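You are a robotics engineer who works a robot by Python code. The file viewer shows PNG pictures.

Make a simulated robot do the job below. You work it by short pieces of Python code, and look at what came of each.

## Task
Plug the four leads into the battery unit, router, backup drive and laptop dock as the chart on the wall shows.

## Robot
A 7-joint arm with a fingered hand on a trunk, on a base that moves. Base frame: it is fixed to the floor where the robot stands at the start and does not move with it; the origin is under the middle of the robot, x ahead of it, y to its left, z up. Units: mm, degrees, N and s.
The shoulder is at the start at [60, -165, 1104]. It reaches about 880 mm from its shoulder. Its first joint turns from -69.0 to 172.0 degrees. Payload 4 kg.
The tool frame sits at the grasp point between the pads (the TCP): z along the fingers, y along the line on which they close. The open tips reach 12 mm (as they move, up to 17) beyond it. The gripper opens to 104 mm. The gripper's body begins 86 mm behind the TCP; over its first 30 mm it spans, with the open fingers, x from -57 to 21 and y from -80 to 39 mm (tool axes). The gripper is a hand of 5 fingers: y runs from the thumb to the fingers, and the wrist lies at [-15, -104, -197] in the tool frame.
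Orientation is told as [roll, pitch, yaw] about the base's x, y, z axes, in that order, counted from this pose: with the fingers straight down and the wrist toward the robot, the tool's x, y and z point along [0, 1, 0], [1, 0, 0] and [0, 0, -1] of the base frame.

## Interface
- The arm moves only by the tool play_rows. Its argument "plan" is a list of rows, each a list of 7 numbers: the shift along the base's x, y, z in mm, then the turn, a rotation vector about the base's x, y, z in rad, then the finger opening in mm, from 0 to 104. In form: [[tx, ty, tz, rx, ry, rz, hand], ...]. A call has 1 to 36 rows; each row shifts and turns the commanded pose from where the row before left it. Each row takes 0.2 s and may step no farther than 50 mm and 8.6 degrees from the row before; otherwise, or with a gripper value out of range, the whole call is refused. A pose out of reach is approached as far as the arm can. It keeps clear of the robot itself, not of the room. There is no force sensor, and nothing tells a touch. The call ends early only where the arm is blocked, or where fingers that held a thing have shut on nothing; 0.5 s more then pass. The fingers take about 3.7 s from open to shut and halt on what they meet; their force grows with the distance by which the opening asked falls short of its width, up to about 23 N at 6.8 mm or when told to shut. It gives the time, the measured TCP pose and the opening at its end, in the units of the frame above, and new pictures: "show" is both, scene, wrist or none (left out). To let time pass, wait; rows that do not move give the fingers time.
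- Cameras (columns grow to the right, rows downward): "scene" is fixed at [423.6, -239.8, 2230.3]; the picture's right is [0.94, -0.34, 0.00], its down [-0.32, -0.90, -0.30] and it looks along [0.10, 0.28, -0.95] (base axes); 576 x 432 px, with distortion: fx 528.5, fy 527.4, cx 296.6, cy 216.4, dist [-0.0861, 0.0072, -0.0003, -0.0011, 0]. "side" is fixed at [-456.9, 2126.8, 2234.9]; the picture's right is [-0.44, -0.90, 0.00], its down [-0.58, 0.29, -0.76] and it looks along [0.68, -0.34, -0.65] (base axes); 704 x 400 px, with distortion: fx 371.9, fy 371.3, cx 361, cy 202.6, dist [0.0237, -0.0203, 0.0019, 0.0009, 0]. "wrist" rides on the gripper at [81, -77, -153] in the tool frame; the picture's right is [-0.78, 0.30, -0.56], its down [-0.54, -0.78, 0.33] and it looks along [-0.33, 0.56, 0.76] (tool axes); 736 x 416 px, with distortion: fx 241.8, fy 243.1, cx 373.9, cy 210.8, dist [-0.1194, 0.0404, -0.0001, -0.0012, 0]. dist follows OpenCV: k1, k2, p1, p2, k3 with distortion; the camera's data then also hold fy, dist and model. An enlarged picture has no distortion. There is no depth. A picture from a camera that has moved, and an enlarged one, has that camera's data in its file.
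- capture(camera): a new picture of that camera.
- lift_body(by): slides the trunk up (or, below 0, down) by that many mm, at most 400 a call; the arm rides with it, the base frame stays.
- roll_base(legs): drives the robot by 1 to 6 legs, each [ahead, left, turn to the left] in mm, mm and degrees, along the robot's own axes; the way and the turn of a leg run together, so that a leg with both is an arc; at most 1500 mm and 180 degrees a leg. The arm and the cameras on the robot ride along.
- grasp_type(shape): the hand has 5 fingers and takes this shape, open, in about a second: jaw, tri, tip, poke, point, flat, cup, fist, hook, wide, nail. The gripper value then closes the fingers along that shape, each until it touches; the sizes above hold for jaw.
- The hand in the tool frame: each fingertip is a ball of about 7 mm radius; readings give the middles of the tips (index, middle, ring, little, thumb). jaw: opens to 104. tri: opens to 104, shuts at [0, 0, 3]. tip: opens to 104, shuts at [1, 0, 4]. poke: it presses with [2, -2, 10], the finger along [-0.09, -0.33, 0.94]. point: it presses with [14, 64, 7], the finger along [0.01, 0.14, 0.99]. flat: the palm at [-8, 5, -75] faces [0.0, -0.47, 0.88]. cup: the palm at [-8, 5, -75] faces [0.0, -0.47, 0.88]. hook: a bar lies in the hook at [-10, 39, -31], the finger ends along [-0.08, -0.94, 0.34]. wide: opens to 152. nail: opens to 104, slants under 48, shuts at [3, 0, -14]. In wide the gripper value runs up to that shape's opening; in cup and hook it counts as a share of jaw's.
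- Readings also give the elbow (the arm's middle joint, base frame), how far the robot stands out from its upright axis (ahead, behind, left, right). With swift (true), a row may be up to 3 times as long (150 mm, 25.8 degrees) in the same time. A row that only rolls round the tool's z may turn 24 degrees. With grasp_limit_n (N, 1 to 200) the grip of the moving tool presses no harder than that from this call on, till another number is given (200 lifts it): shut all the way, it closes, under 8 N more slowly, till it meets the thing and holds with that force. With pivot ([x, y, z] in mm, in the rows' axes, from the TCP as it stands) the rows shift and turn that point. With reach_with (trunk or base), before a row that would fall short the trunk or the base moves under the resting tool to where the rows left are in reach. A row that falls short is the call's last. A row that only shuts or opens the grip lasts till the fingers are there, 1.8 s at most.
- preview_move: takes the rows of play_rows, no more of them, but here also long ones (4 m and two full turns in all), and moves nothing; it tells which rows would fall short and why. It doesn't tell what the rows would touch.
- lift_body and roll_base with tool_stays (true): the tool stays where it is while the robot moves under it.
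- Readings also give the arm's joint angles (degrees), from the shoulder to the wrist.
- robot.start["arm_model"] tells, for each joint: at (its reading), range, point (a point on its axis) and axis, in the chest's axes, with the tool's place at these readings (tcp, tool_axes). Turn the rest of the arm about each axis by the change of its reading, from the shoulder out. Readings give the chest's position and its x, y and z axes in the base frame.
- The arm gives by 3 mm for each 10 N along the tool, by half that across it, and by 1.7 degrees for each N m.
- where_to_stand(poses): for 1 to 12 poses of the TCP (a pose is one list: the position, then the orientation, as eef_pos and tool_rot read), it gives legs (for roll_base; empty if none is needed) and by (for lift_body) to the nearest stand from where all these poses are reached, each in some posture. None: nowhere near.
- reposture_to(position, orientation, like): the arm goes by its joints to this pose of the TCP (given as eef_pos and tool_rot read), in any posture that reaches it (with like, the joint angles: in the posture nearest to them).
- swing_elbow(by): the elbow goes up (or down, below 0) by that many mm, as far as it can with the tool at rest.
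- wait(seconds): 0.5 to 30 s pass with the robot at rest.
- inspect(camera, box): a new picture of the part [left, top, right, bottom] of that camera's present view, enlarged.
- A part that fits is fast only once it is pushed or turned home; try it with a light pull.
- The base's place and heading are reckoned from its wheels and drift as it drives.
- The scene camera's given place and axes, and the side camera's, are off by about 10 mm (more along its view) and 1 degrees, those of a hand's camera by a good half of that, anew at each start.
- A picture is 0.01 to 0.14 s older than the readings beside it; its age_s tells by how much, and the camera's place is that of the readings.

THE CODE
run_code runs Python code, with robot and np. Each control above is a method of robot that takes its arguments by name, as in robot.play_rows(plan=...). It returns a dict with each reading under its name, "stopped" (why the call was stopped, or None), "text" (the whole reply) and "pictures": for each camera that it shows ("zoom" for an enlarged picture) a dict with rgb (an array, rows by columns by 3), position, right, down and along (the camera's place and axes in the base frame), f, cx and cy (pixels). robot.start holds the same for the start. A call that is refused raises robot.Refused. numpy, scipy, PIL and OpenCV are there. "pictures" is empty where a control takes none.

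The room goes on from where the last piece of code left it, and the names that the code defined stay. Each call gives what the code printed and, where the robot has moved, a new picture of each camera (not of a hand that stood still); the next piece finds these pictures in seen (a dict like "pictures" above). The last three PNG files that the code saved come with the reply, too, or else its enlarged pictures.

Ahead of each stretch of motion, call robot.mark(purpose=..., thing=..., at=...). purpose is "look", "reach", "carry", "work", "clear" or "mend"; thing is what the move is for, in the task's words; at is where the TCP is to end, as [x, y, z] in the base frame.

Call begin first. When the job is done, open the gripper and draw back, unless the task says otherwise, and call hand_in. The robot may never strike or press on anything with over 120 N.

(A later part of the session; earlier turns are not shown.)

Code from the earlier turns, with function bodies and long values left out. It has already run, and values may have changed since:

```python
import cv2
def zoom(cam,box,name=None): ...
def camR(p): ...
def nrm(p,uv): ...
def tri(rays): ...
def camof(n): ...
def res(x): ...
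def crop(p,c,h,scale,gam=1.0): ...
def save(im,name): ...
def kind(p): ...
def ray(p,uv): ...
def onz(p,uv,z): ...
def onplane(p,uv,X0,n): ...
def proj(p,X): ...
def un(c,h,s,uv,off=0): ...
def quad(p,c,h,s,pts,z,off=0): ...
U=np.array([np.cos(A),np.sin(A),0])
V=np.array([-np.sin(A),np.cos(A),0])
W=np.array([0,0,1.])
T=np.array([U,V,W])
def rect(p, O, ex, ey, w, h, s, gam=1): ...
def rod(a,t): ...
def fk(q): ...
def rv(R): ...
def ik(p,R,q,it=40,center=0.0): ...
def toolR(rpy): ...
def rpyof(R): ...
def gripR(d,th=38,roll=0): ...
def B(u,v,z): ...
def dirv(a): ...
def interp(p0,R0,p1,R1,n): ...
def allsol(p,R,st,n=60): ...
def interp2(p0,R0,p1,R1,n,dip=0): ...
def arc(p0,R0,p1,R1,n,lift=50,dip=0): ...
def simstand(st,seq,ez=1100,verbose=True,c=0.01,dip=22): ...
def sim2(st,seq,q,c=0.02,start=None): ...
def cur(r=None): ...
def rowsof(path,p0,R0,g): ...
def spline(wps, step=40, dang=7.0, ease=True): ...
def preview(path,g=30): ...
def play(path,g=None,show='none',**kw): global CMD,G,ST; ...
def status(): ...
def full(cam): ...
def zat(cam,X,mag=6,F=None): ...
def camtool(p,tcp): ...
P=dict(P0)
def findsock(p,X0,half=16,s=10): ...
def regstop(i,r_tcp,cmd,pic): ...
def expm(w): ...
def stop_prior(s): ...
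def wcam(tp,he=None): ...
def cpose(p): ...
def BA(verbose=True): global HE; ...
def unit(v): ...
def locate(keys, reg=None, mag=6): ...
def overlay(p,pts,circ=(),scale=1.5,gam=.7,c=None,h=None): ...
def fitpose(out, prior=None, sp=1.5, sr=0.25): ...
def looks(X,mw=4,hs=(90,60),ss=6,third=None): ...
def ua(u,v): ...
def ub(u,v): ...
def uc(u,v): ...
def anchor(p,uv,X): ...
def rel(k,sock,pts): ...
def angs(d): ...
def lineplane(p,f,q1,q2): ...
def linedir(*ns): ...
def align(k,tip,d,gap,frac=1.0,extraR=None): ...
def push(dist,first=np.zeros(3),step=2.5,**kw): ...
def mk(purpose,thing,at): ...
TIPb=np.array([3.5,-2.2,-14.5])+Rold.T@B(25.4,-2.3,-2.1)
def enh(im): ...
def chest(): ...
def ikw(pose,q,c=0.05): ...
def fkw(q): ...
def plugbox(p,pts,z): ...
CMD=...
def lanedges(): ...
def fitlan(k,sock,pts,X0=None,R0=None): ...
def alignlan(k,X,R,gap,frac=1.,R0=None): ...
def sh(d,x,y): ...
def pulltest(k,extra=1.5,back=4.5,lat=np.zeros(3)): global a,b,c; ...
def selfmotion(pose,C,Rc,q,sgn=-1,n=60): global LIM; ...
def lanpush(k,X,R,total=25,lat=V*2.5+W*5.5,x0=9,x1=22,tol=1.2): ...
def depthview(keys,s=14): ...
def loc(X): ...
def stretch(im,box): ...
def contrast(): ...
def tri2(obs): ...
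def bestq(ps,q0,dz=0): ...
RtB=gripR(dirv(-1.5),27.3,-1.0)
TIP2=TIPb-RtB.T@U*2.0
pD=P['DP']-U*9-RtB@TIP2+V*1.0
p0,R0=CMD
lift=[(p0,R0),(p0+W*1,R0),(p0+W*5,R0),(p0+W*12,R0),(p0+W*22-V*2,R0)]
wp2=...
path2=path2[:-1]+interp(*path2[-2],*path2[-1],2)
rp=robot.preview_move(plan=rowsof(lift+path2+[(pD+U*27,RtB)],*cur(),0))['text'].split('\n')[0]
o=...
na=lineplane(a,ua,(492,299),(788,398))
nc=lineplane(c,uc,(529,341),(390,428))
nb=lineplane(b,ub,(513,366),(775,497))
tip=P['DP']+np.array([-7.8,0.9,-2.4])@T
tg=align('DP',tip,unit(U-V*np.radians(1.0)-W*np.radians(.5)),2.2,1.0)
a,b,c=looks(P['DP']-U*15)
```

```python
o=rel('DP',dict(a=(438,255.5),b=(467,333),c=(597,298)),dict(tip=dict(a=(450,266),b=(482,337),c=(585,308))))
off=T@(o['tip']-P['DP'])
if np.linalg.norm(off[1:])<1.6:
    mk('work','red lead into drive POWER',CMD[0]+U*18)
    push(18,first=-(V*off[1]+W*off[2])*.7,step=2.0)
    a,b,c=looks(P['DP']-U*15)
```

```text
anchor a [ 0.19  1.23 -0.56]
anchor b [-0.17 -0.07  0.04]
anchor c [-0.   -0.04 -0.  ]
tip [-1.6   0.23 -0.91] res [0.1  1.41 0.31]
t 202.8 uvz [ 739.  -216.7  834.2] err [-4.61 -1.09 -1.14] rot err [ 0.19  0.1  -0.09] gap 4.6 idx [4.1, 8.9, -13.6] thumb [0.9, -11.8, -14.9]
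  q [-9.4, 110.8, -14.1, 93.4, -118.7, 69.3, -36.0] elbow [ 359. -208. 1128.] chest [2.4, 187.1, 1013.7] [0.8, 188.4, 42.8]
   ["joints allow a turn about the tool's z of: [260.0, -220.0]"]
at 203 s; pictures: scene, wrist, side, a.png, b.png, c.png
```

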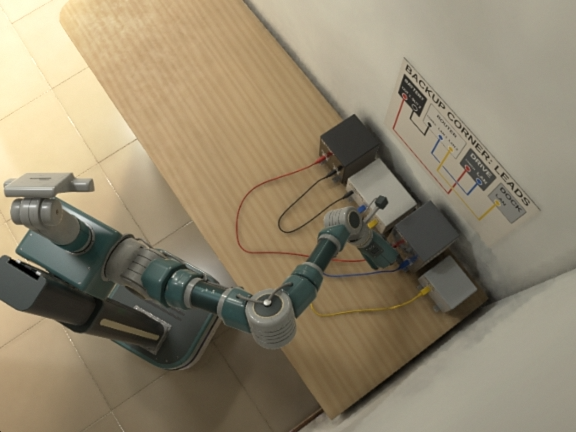

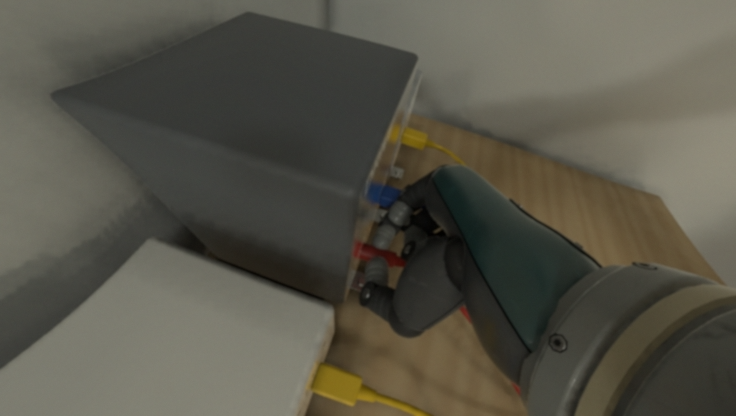

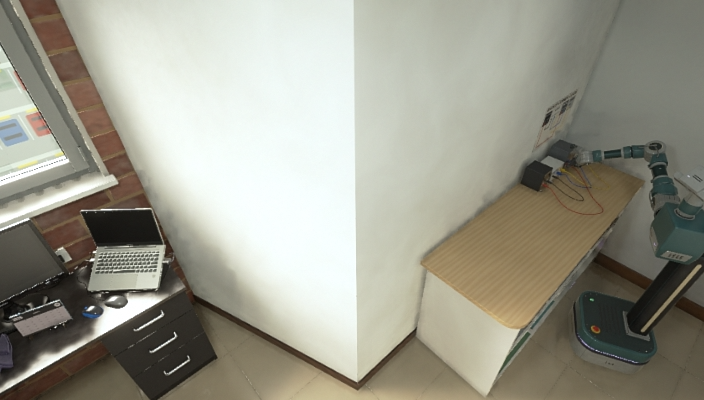

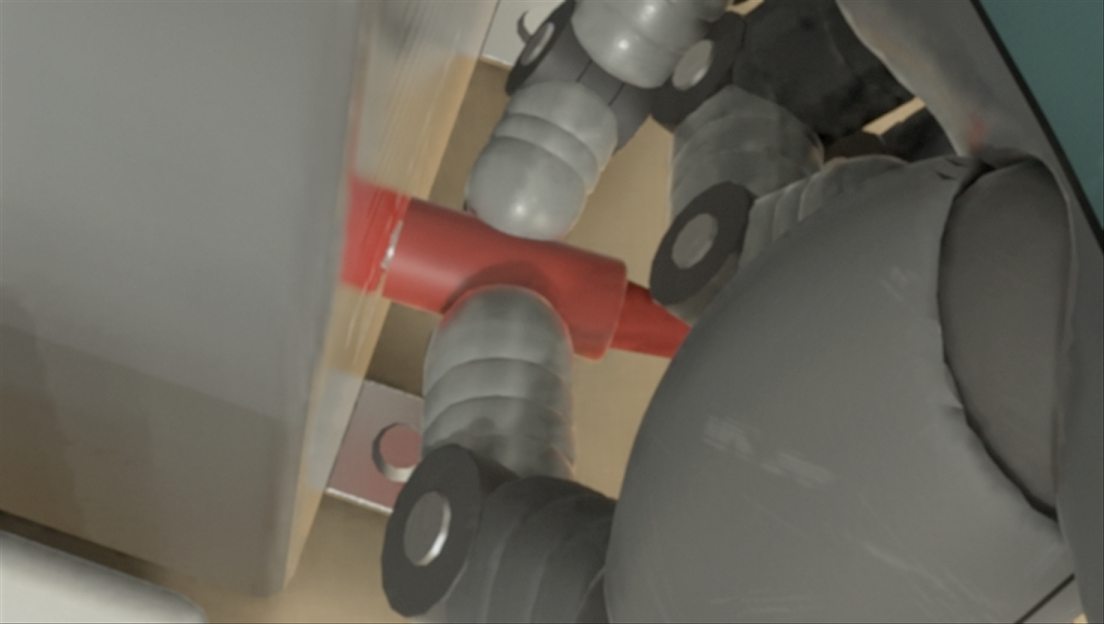

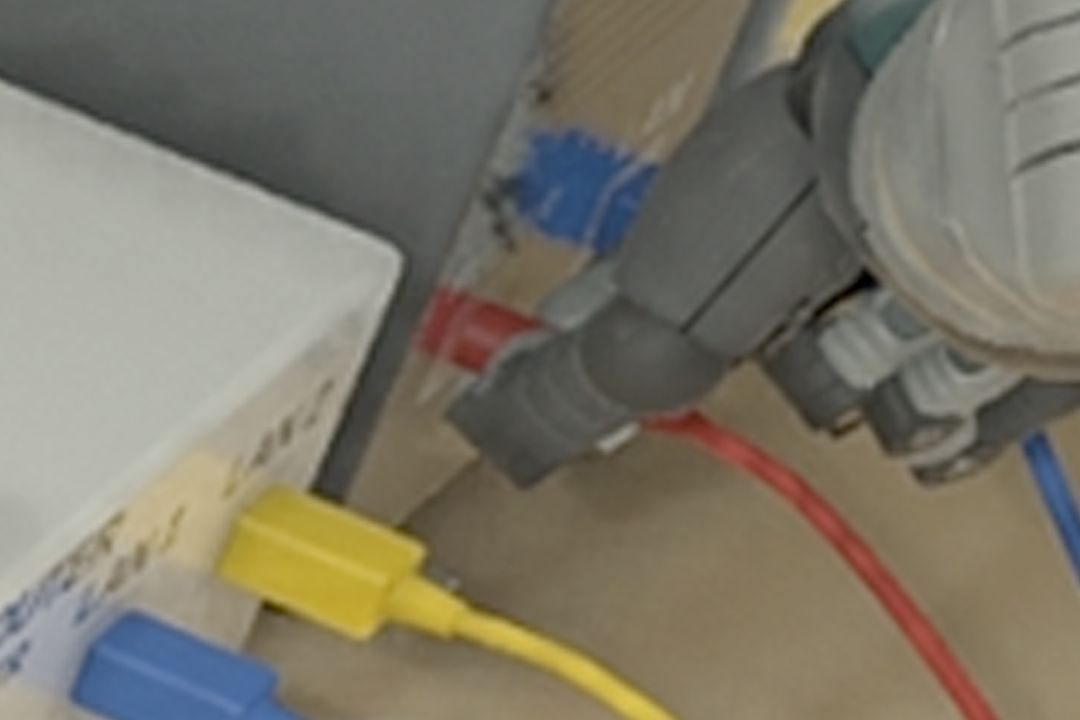

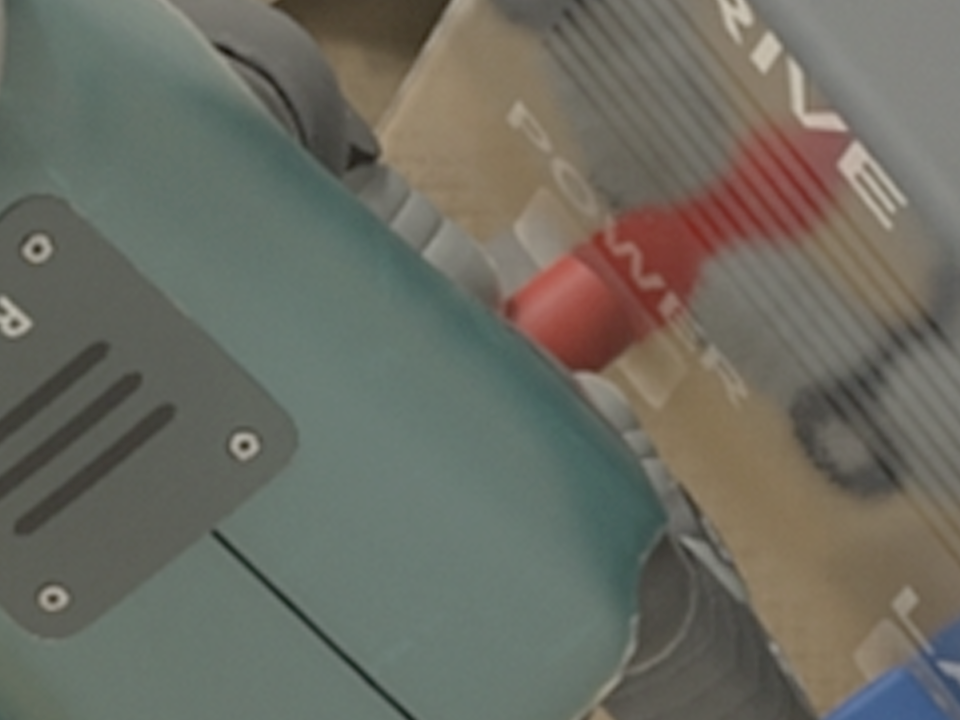

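```python
p0,R0=CMD
play([(p0+V*.6+U*1,R0),(p0+V*.7+U*2,R0)],0)
a,b,c=looks(P['DP']-U*15)
```

```text
t 203.4 uvz [ 739.53 -216.33  833.7 ] err [-6.09 -1.43 -1.64] rot err [ 0.19 -0.   -0.19] gap 5.0 idx [2.7, 8.3, -12.8] thumb [0.9, -11.8, -14.9]
  q [-10.3, 110.6, -13.2, 93.1, -118.8, 69.5, -35.9] elbow [ 358. -209. 1122.] chest [1.6, 185.7, 1014.7] [0.8, 188.4, 42.8]
   ["joints allow a turn about the tool's z of: [260.0, -220.0]"]
at 203 s; pictures: scene, wrist, side, a.png, b.png, c.png
```

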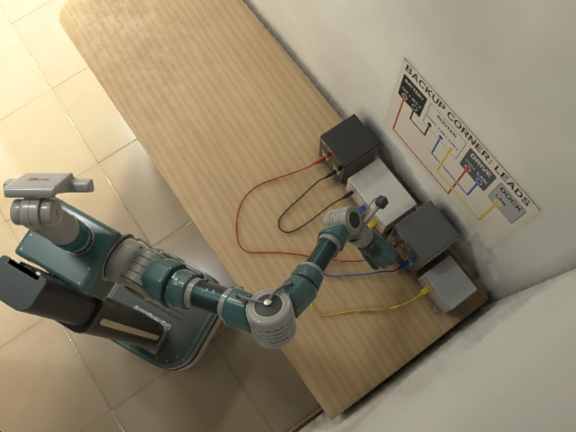

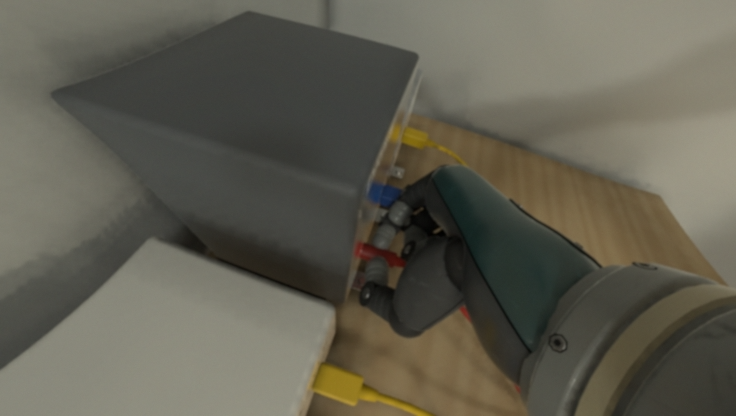

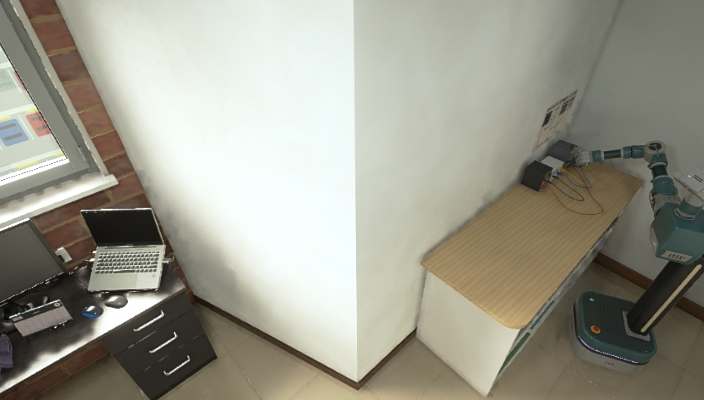

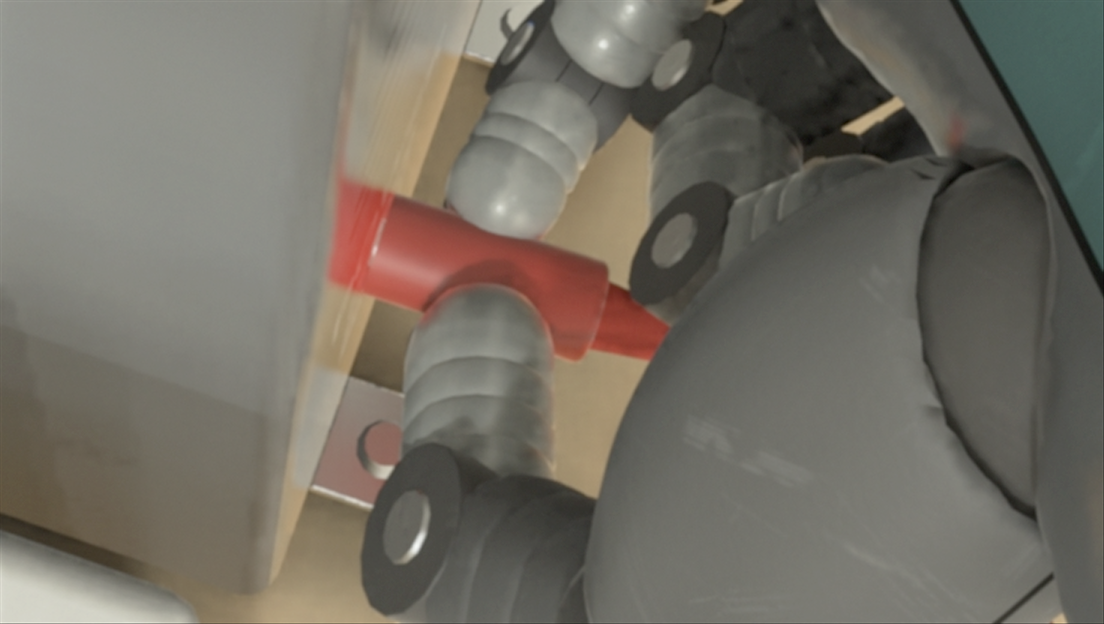

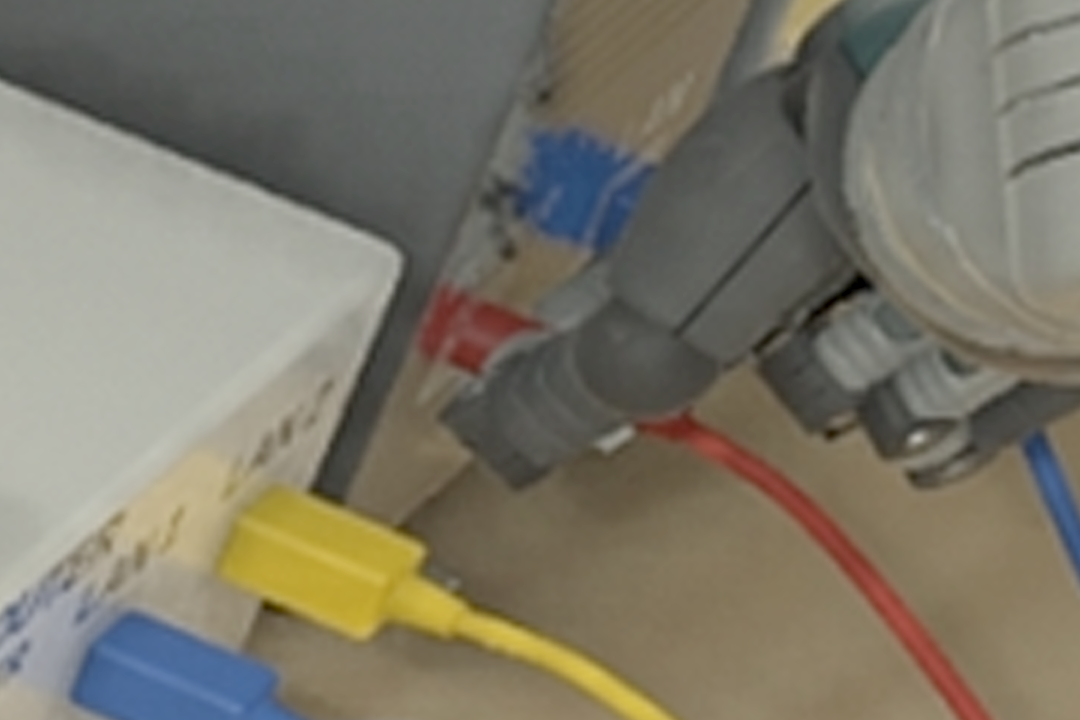

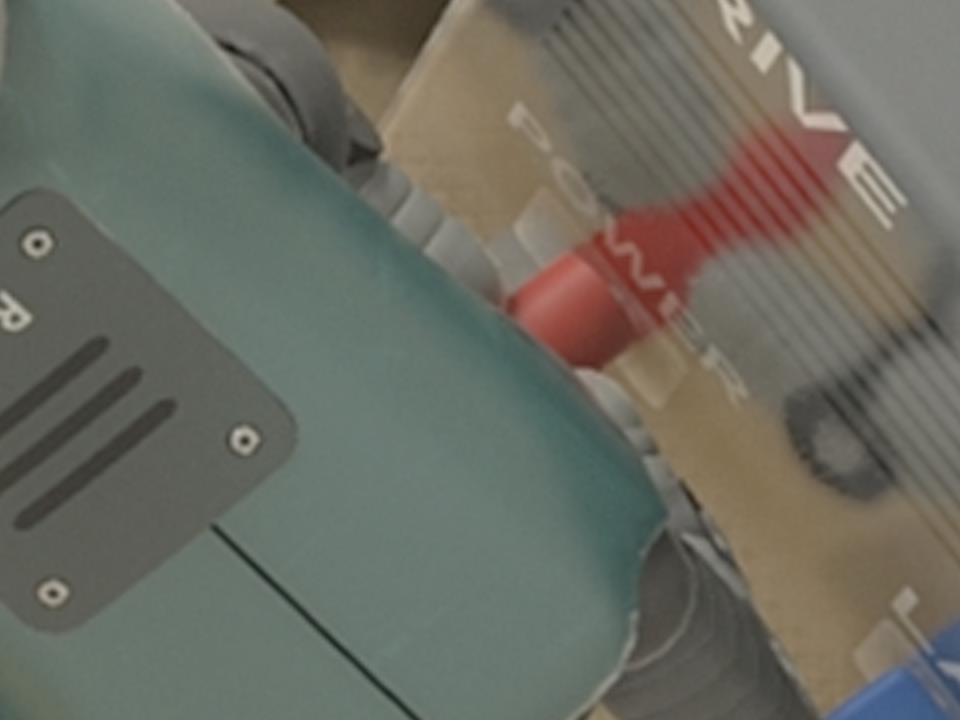

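```python
mk('work','red lead, light pull at drive POWER',CMD[0]-U*10.5)
pulltest('DP',extra=0,back=6.5,lat=-V*.5)
```

```text
t 204.2 uvz [ 738.76 -216.1   833.9 ] err [-0.35 -0.7  -1.44] rot err [ 0.39 -0.    0.11] gap 4.3 idx [3.7, 9.1, -13.5] thumb [3.1, -12.0, -15.2]
  q [-8.4, 110.9, -15.1, 94.0, -118.9, 69.2, -35.6] elbow [ 356. -210. 1125.] chest [4.6, 186.6, 1013.6] [1.1, 188.4, 42.9]
   ["joints allow a turn about the tool's z of: [260.0, -220.0]"]
t 205.4 uvz [ 735.79 -217.3   835.6 ] err [ 0.68 -1.9   0.26] rot err [ 0.09 -0.   -0.19] gap 4.4 idx [3.7, 9.1, -13.5] thumb [4.2, -13.2, -14.2]
  q [-7.0, 111.3, -16.6, 94.9, -118.9, 69.2, -35.2] elbow [ 353. -212. 1130.] chest [4.7, 186.7, 1013.7] [0.9, 188.4, 42.8]
   ["joints allow a turn about the tool's z of: [260.0, -220.0]"]
at 205 s; pictures: scene, wrist, side, a.png, b.png, c.png
```

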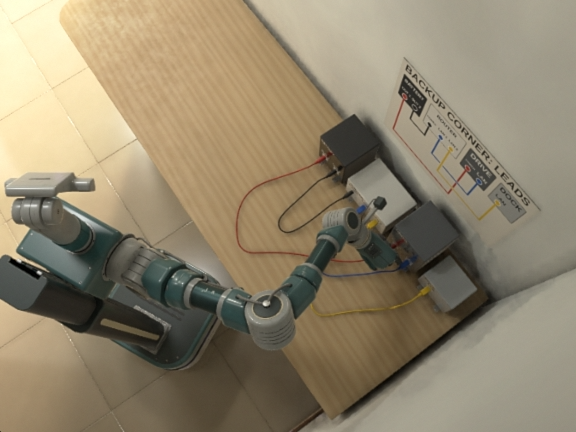

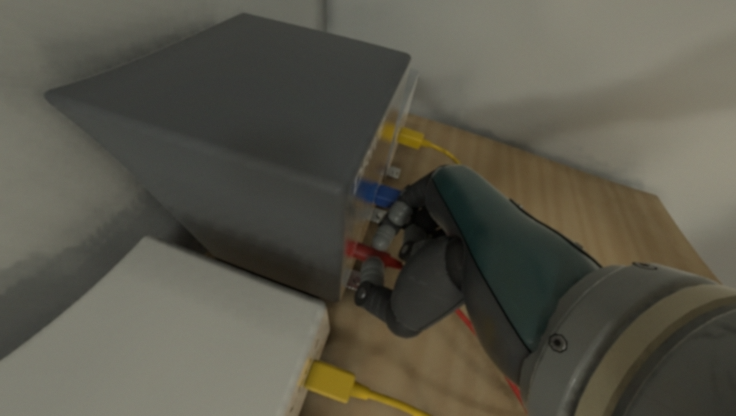

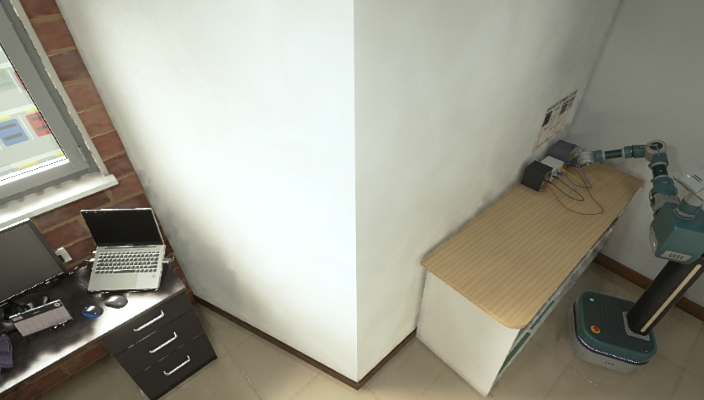

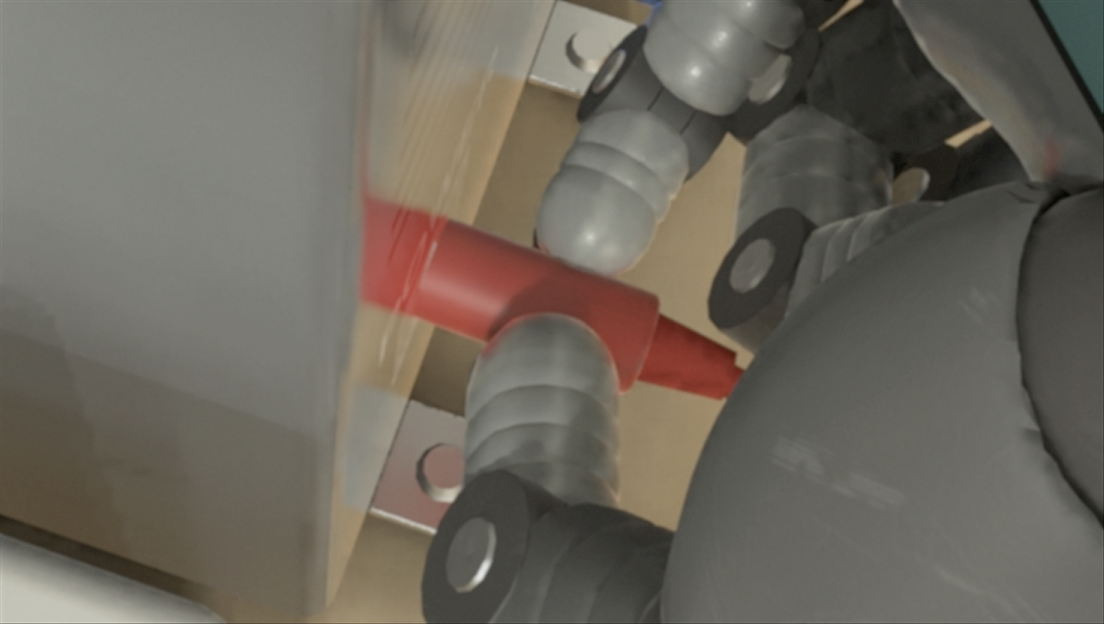

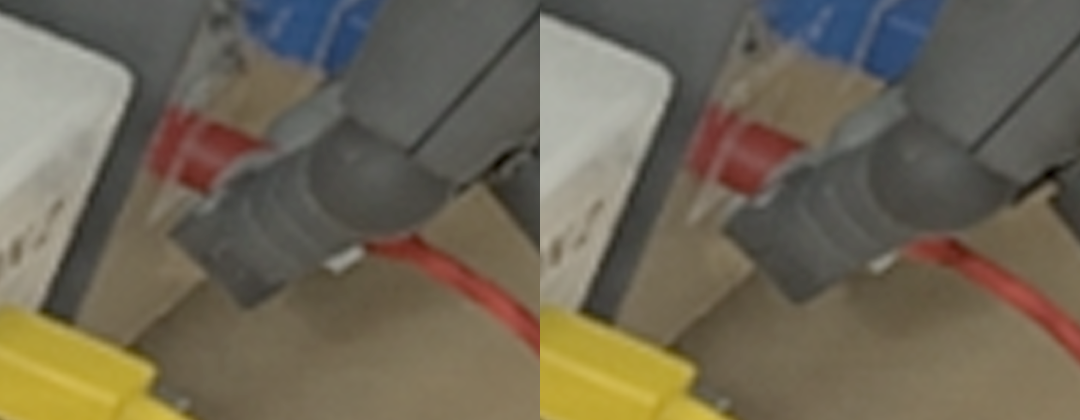

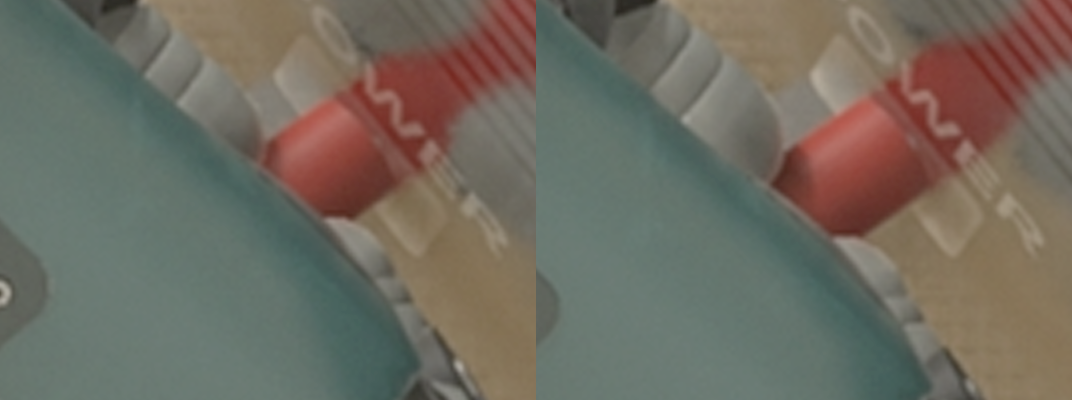

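```python
p0,R0=CMD
pe=B(540,-200,975)
mk('clear','red lead at drive POWER',pe)
up=[(p0+W*6-U*1,R0),(p0+W*17-U*6,R0)]
path=spline([up[-1],(p0+W*55-U*45,R0),(pe,gripR(dirv(-15),28,0))],40,7)
play([CMD]+up+path,np.r_[[20]*4,np.linspace(28,70,len(path)-1)])
save(depthview(['OUT1','OUT2','RP','DP']),'a.png');save(depthview(['L1','L2','DL','KL']),'b.png')
zo=zoom('scene',[220,40,560,340]);save(cv2.resize(zo['rgb'],None,fx=2.4,fy=2.4,interpolation=cv2.INTER_CUBIC),'c.png')
```

```text
t 208.7 uvz [ 537.37 -200.79  973.8 ] err [-2.63 -0.79 -1.2 ] rot err [-0.  -0.   0.2] gap 67.2 idx [-0.1, 40.0, 1.5] thumb [-0.5, -42.1, 2.1]
  q [34.7, 135.1, -36.3, 126.3, -100.1, 89.3, -28.4] elbow [ 183. -216. 1216.] chest [2.1, 186.9, 1013.7] [0.8, 188.4, 42.8]
   ["joints allow a turn about the tool's z of: [220.0, -100.0]"]
at 209 s; pictures: scene, wrist, side, a.png, b.png, c.png
```

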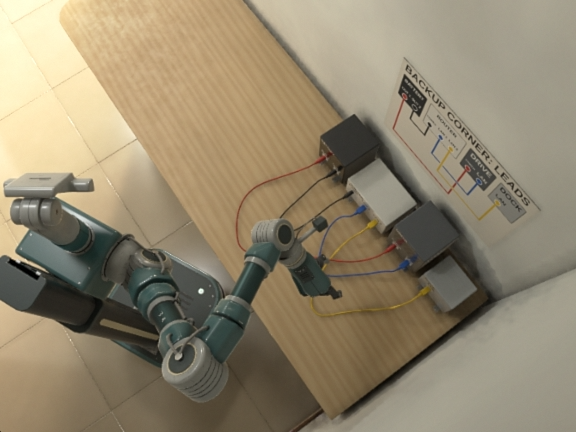

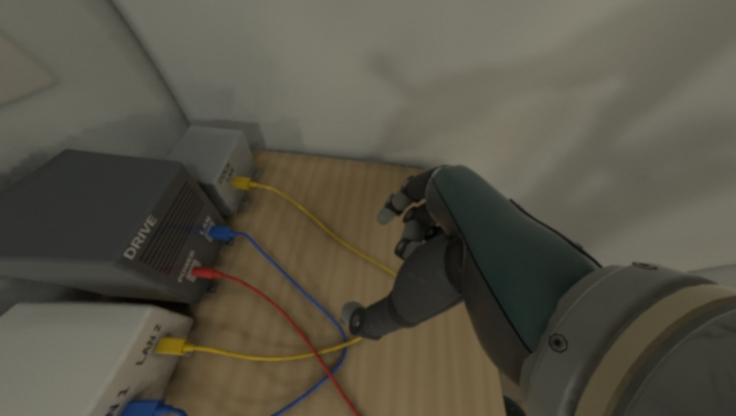

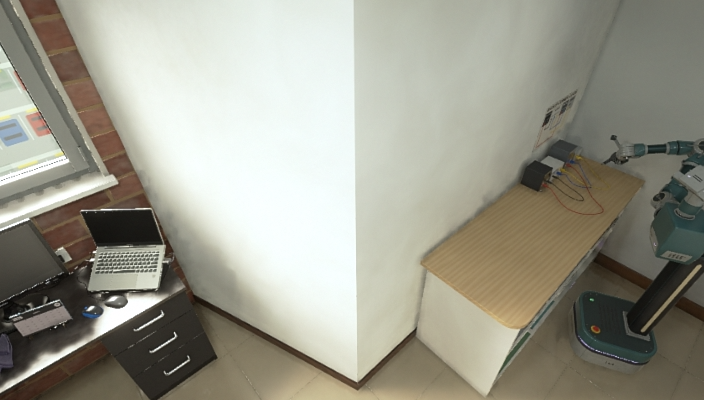

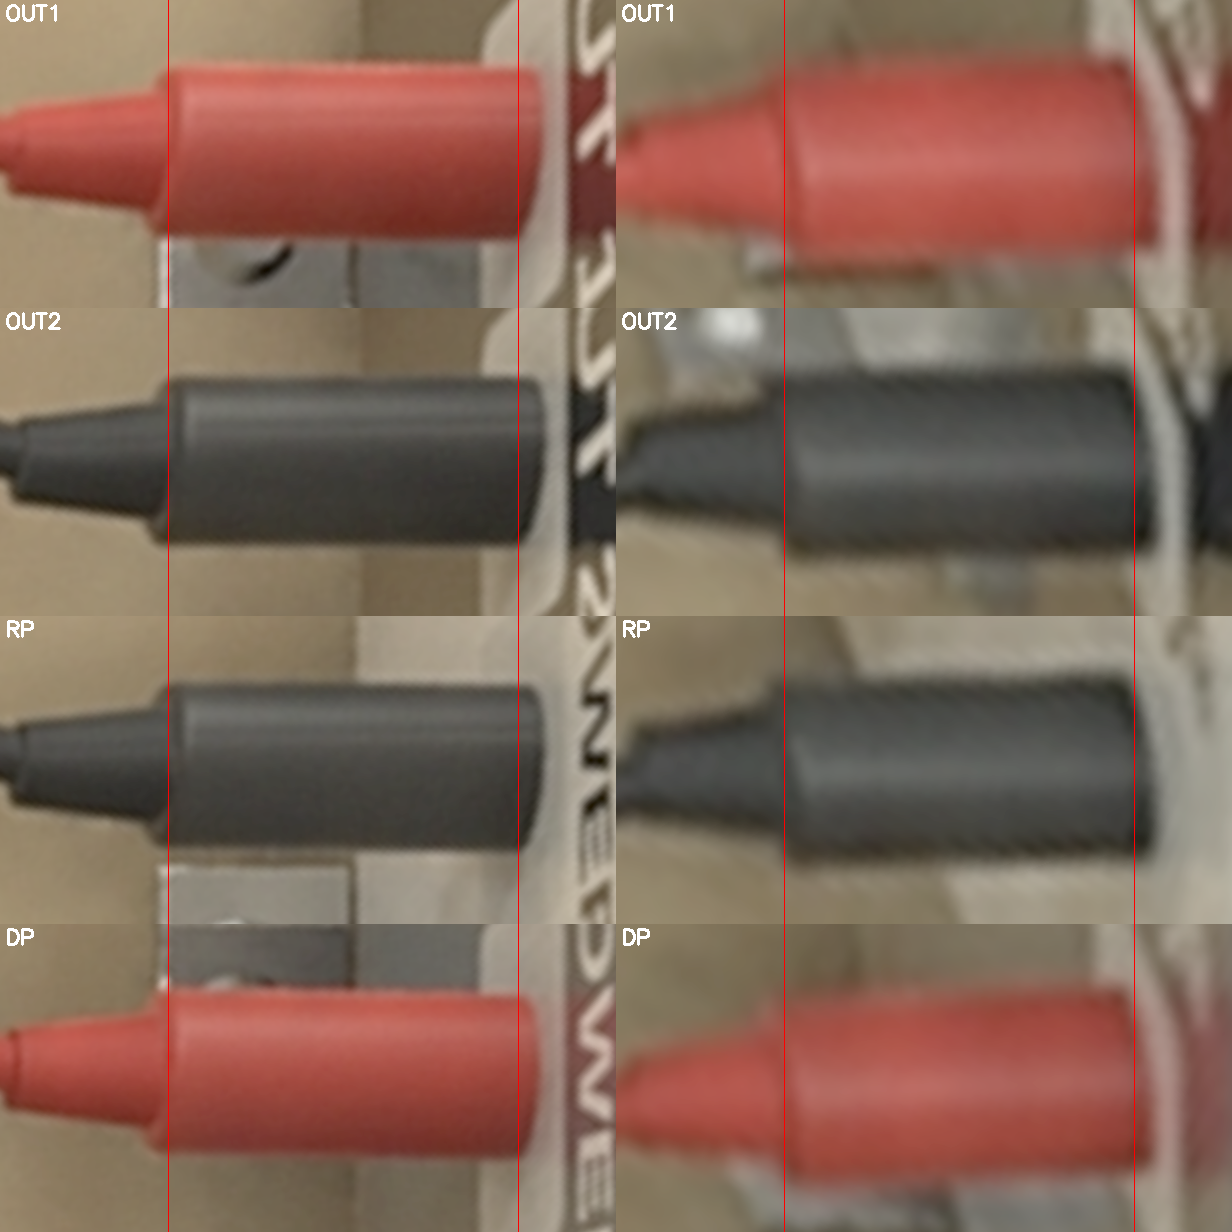

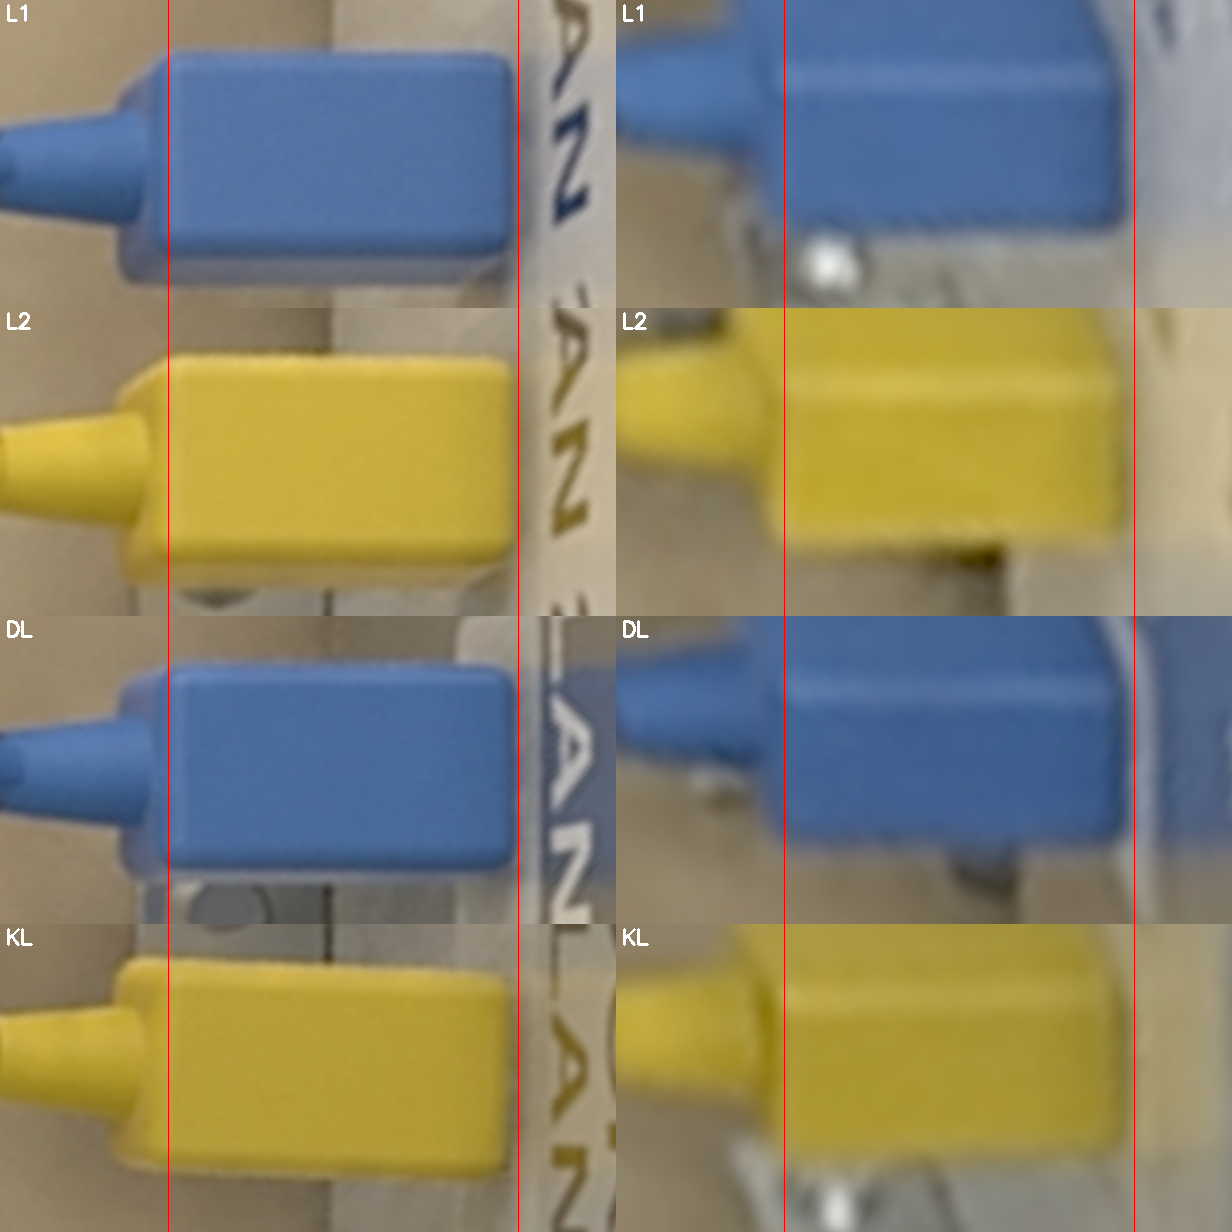

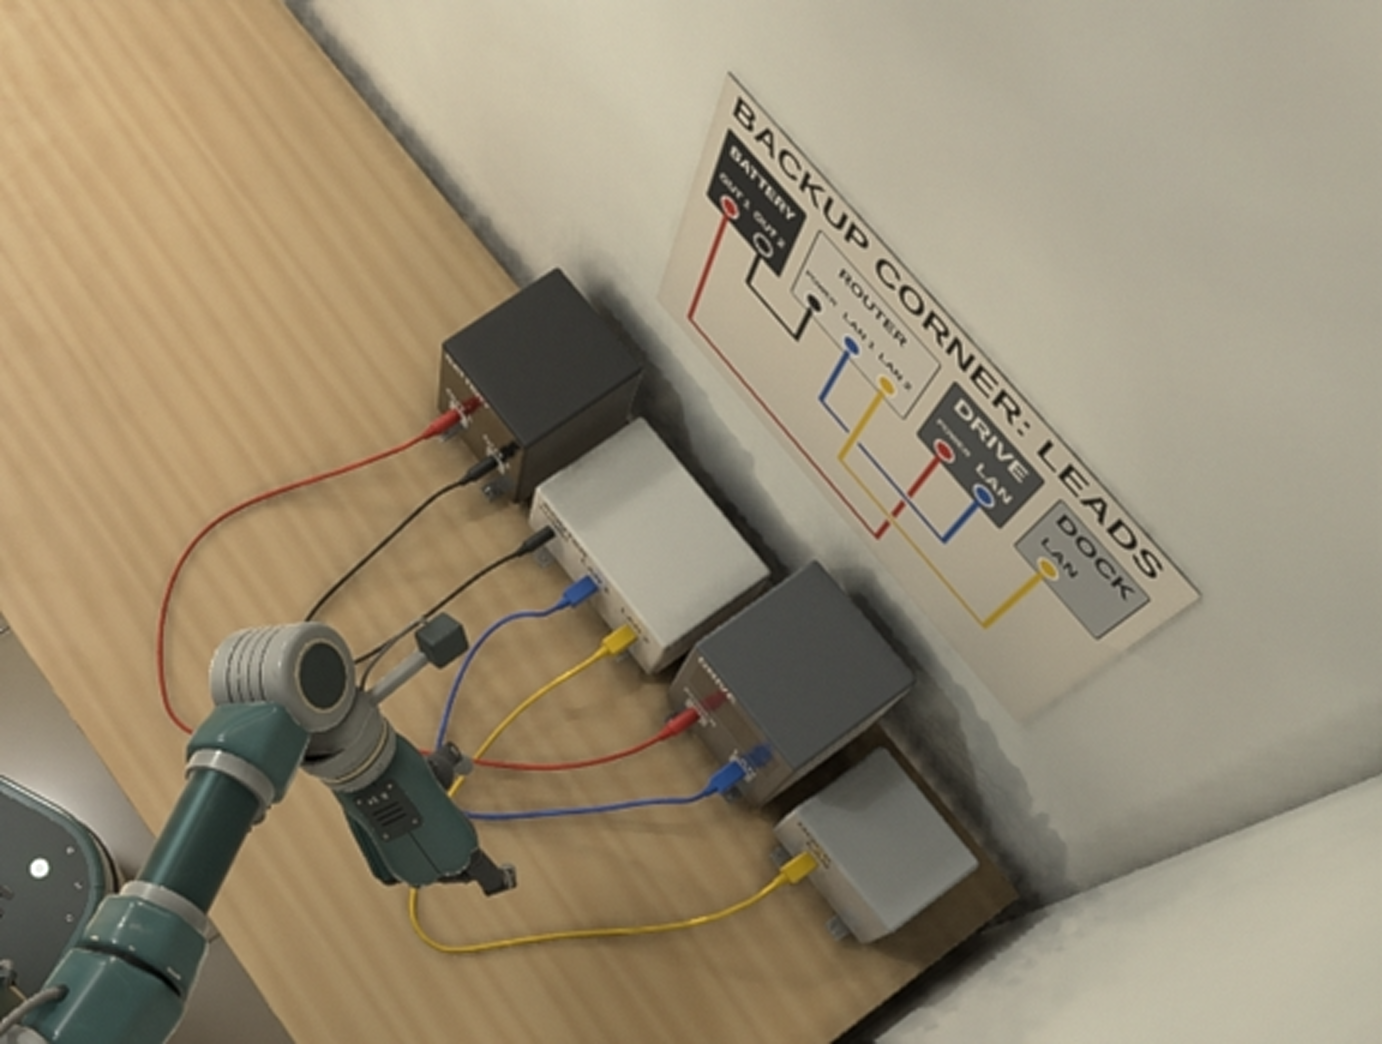

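Request:
hand_in()

```text
Handed in.
```

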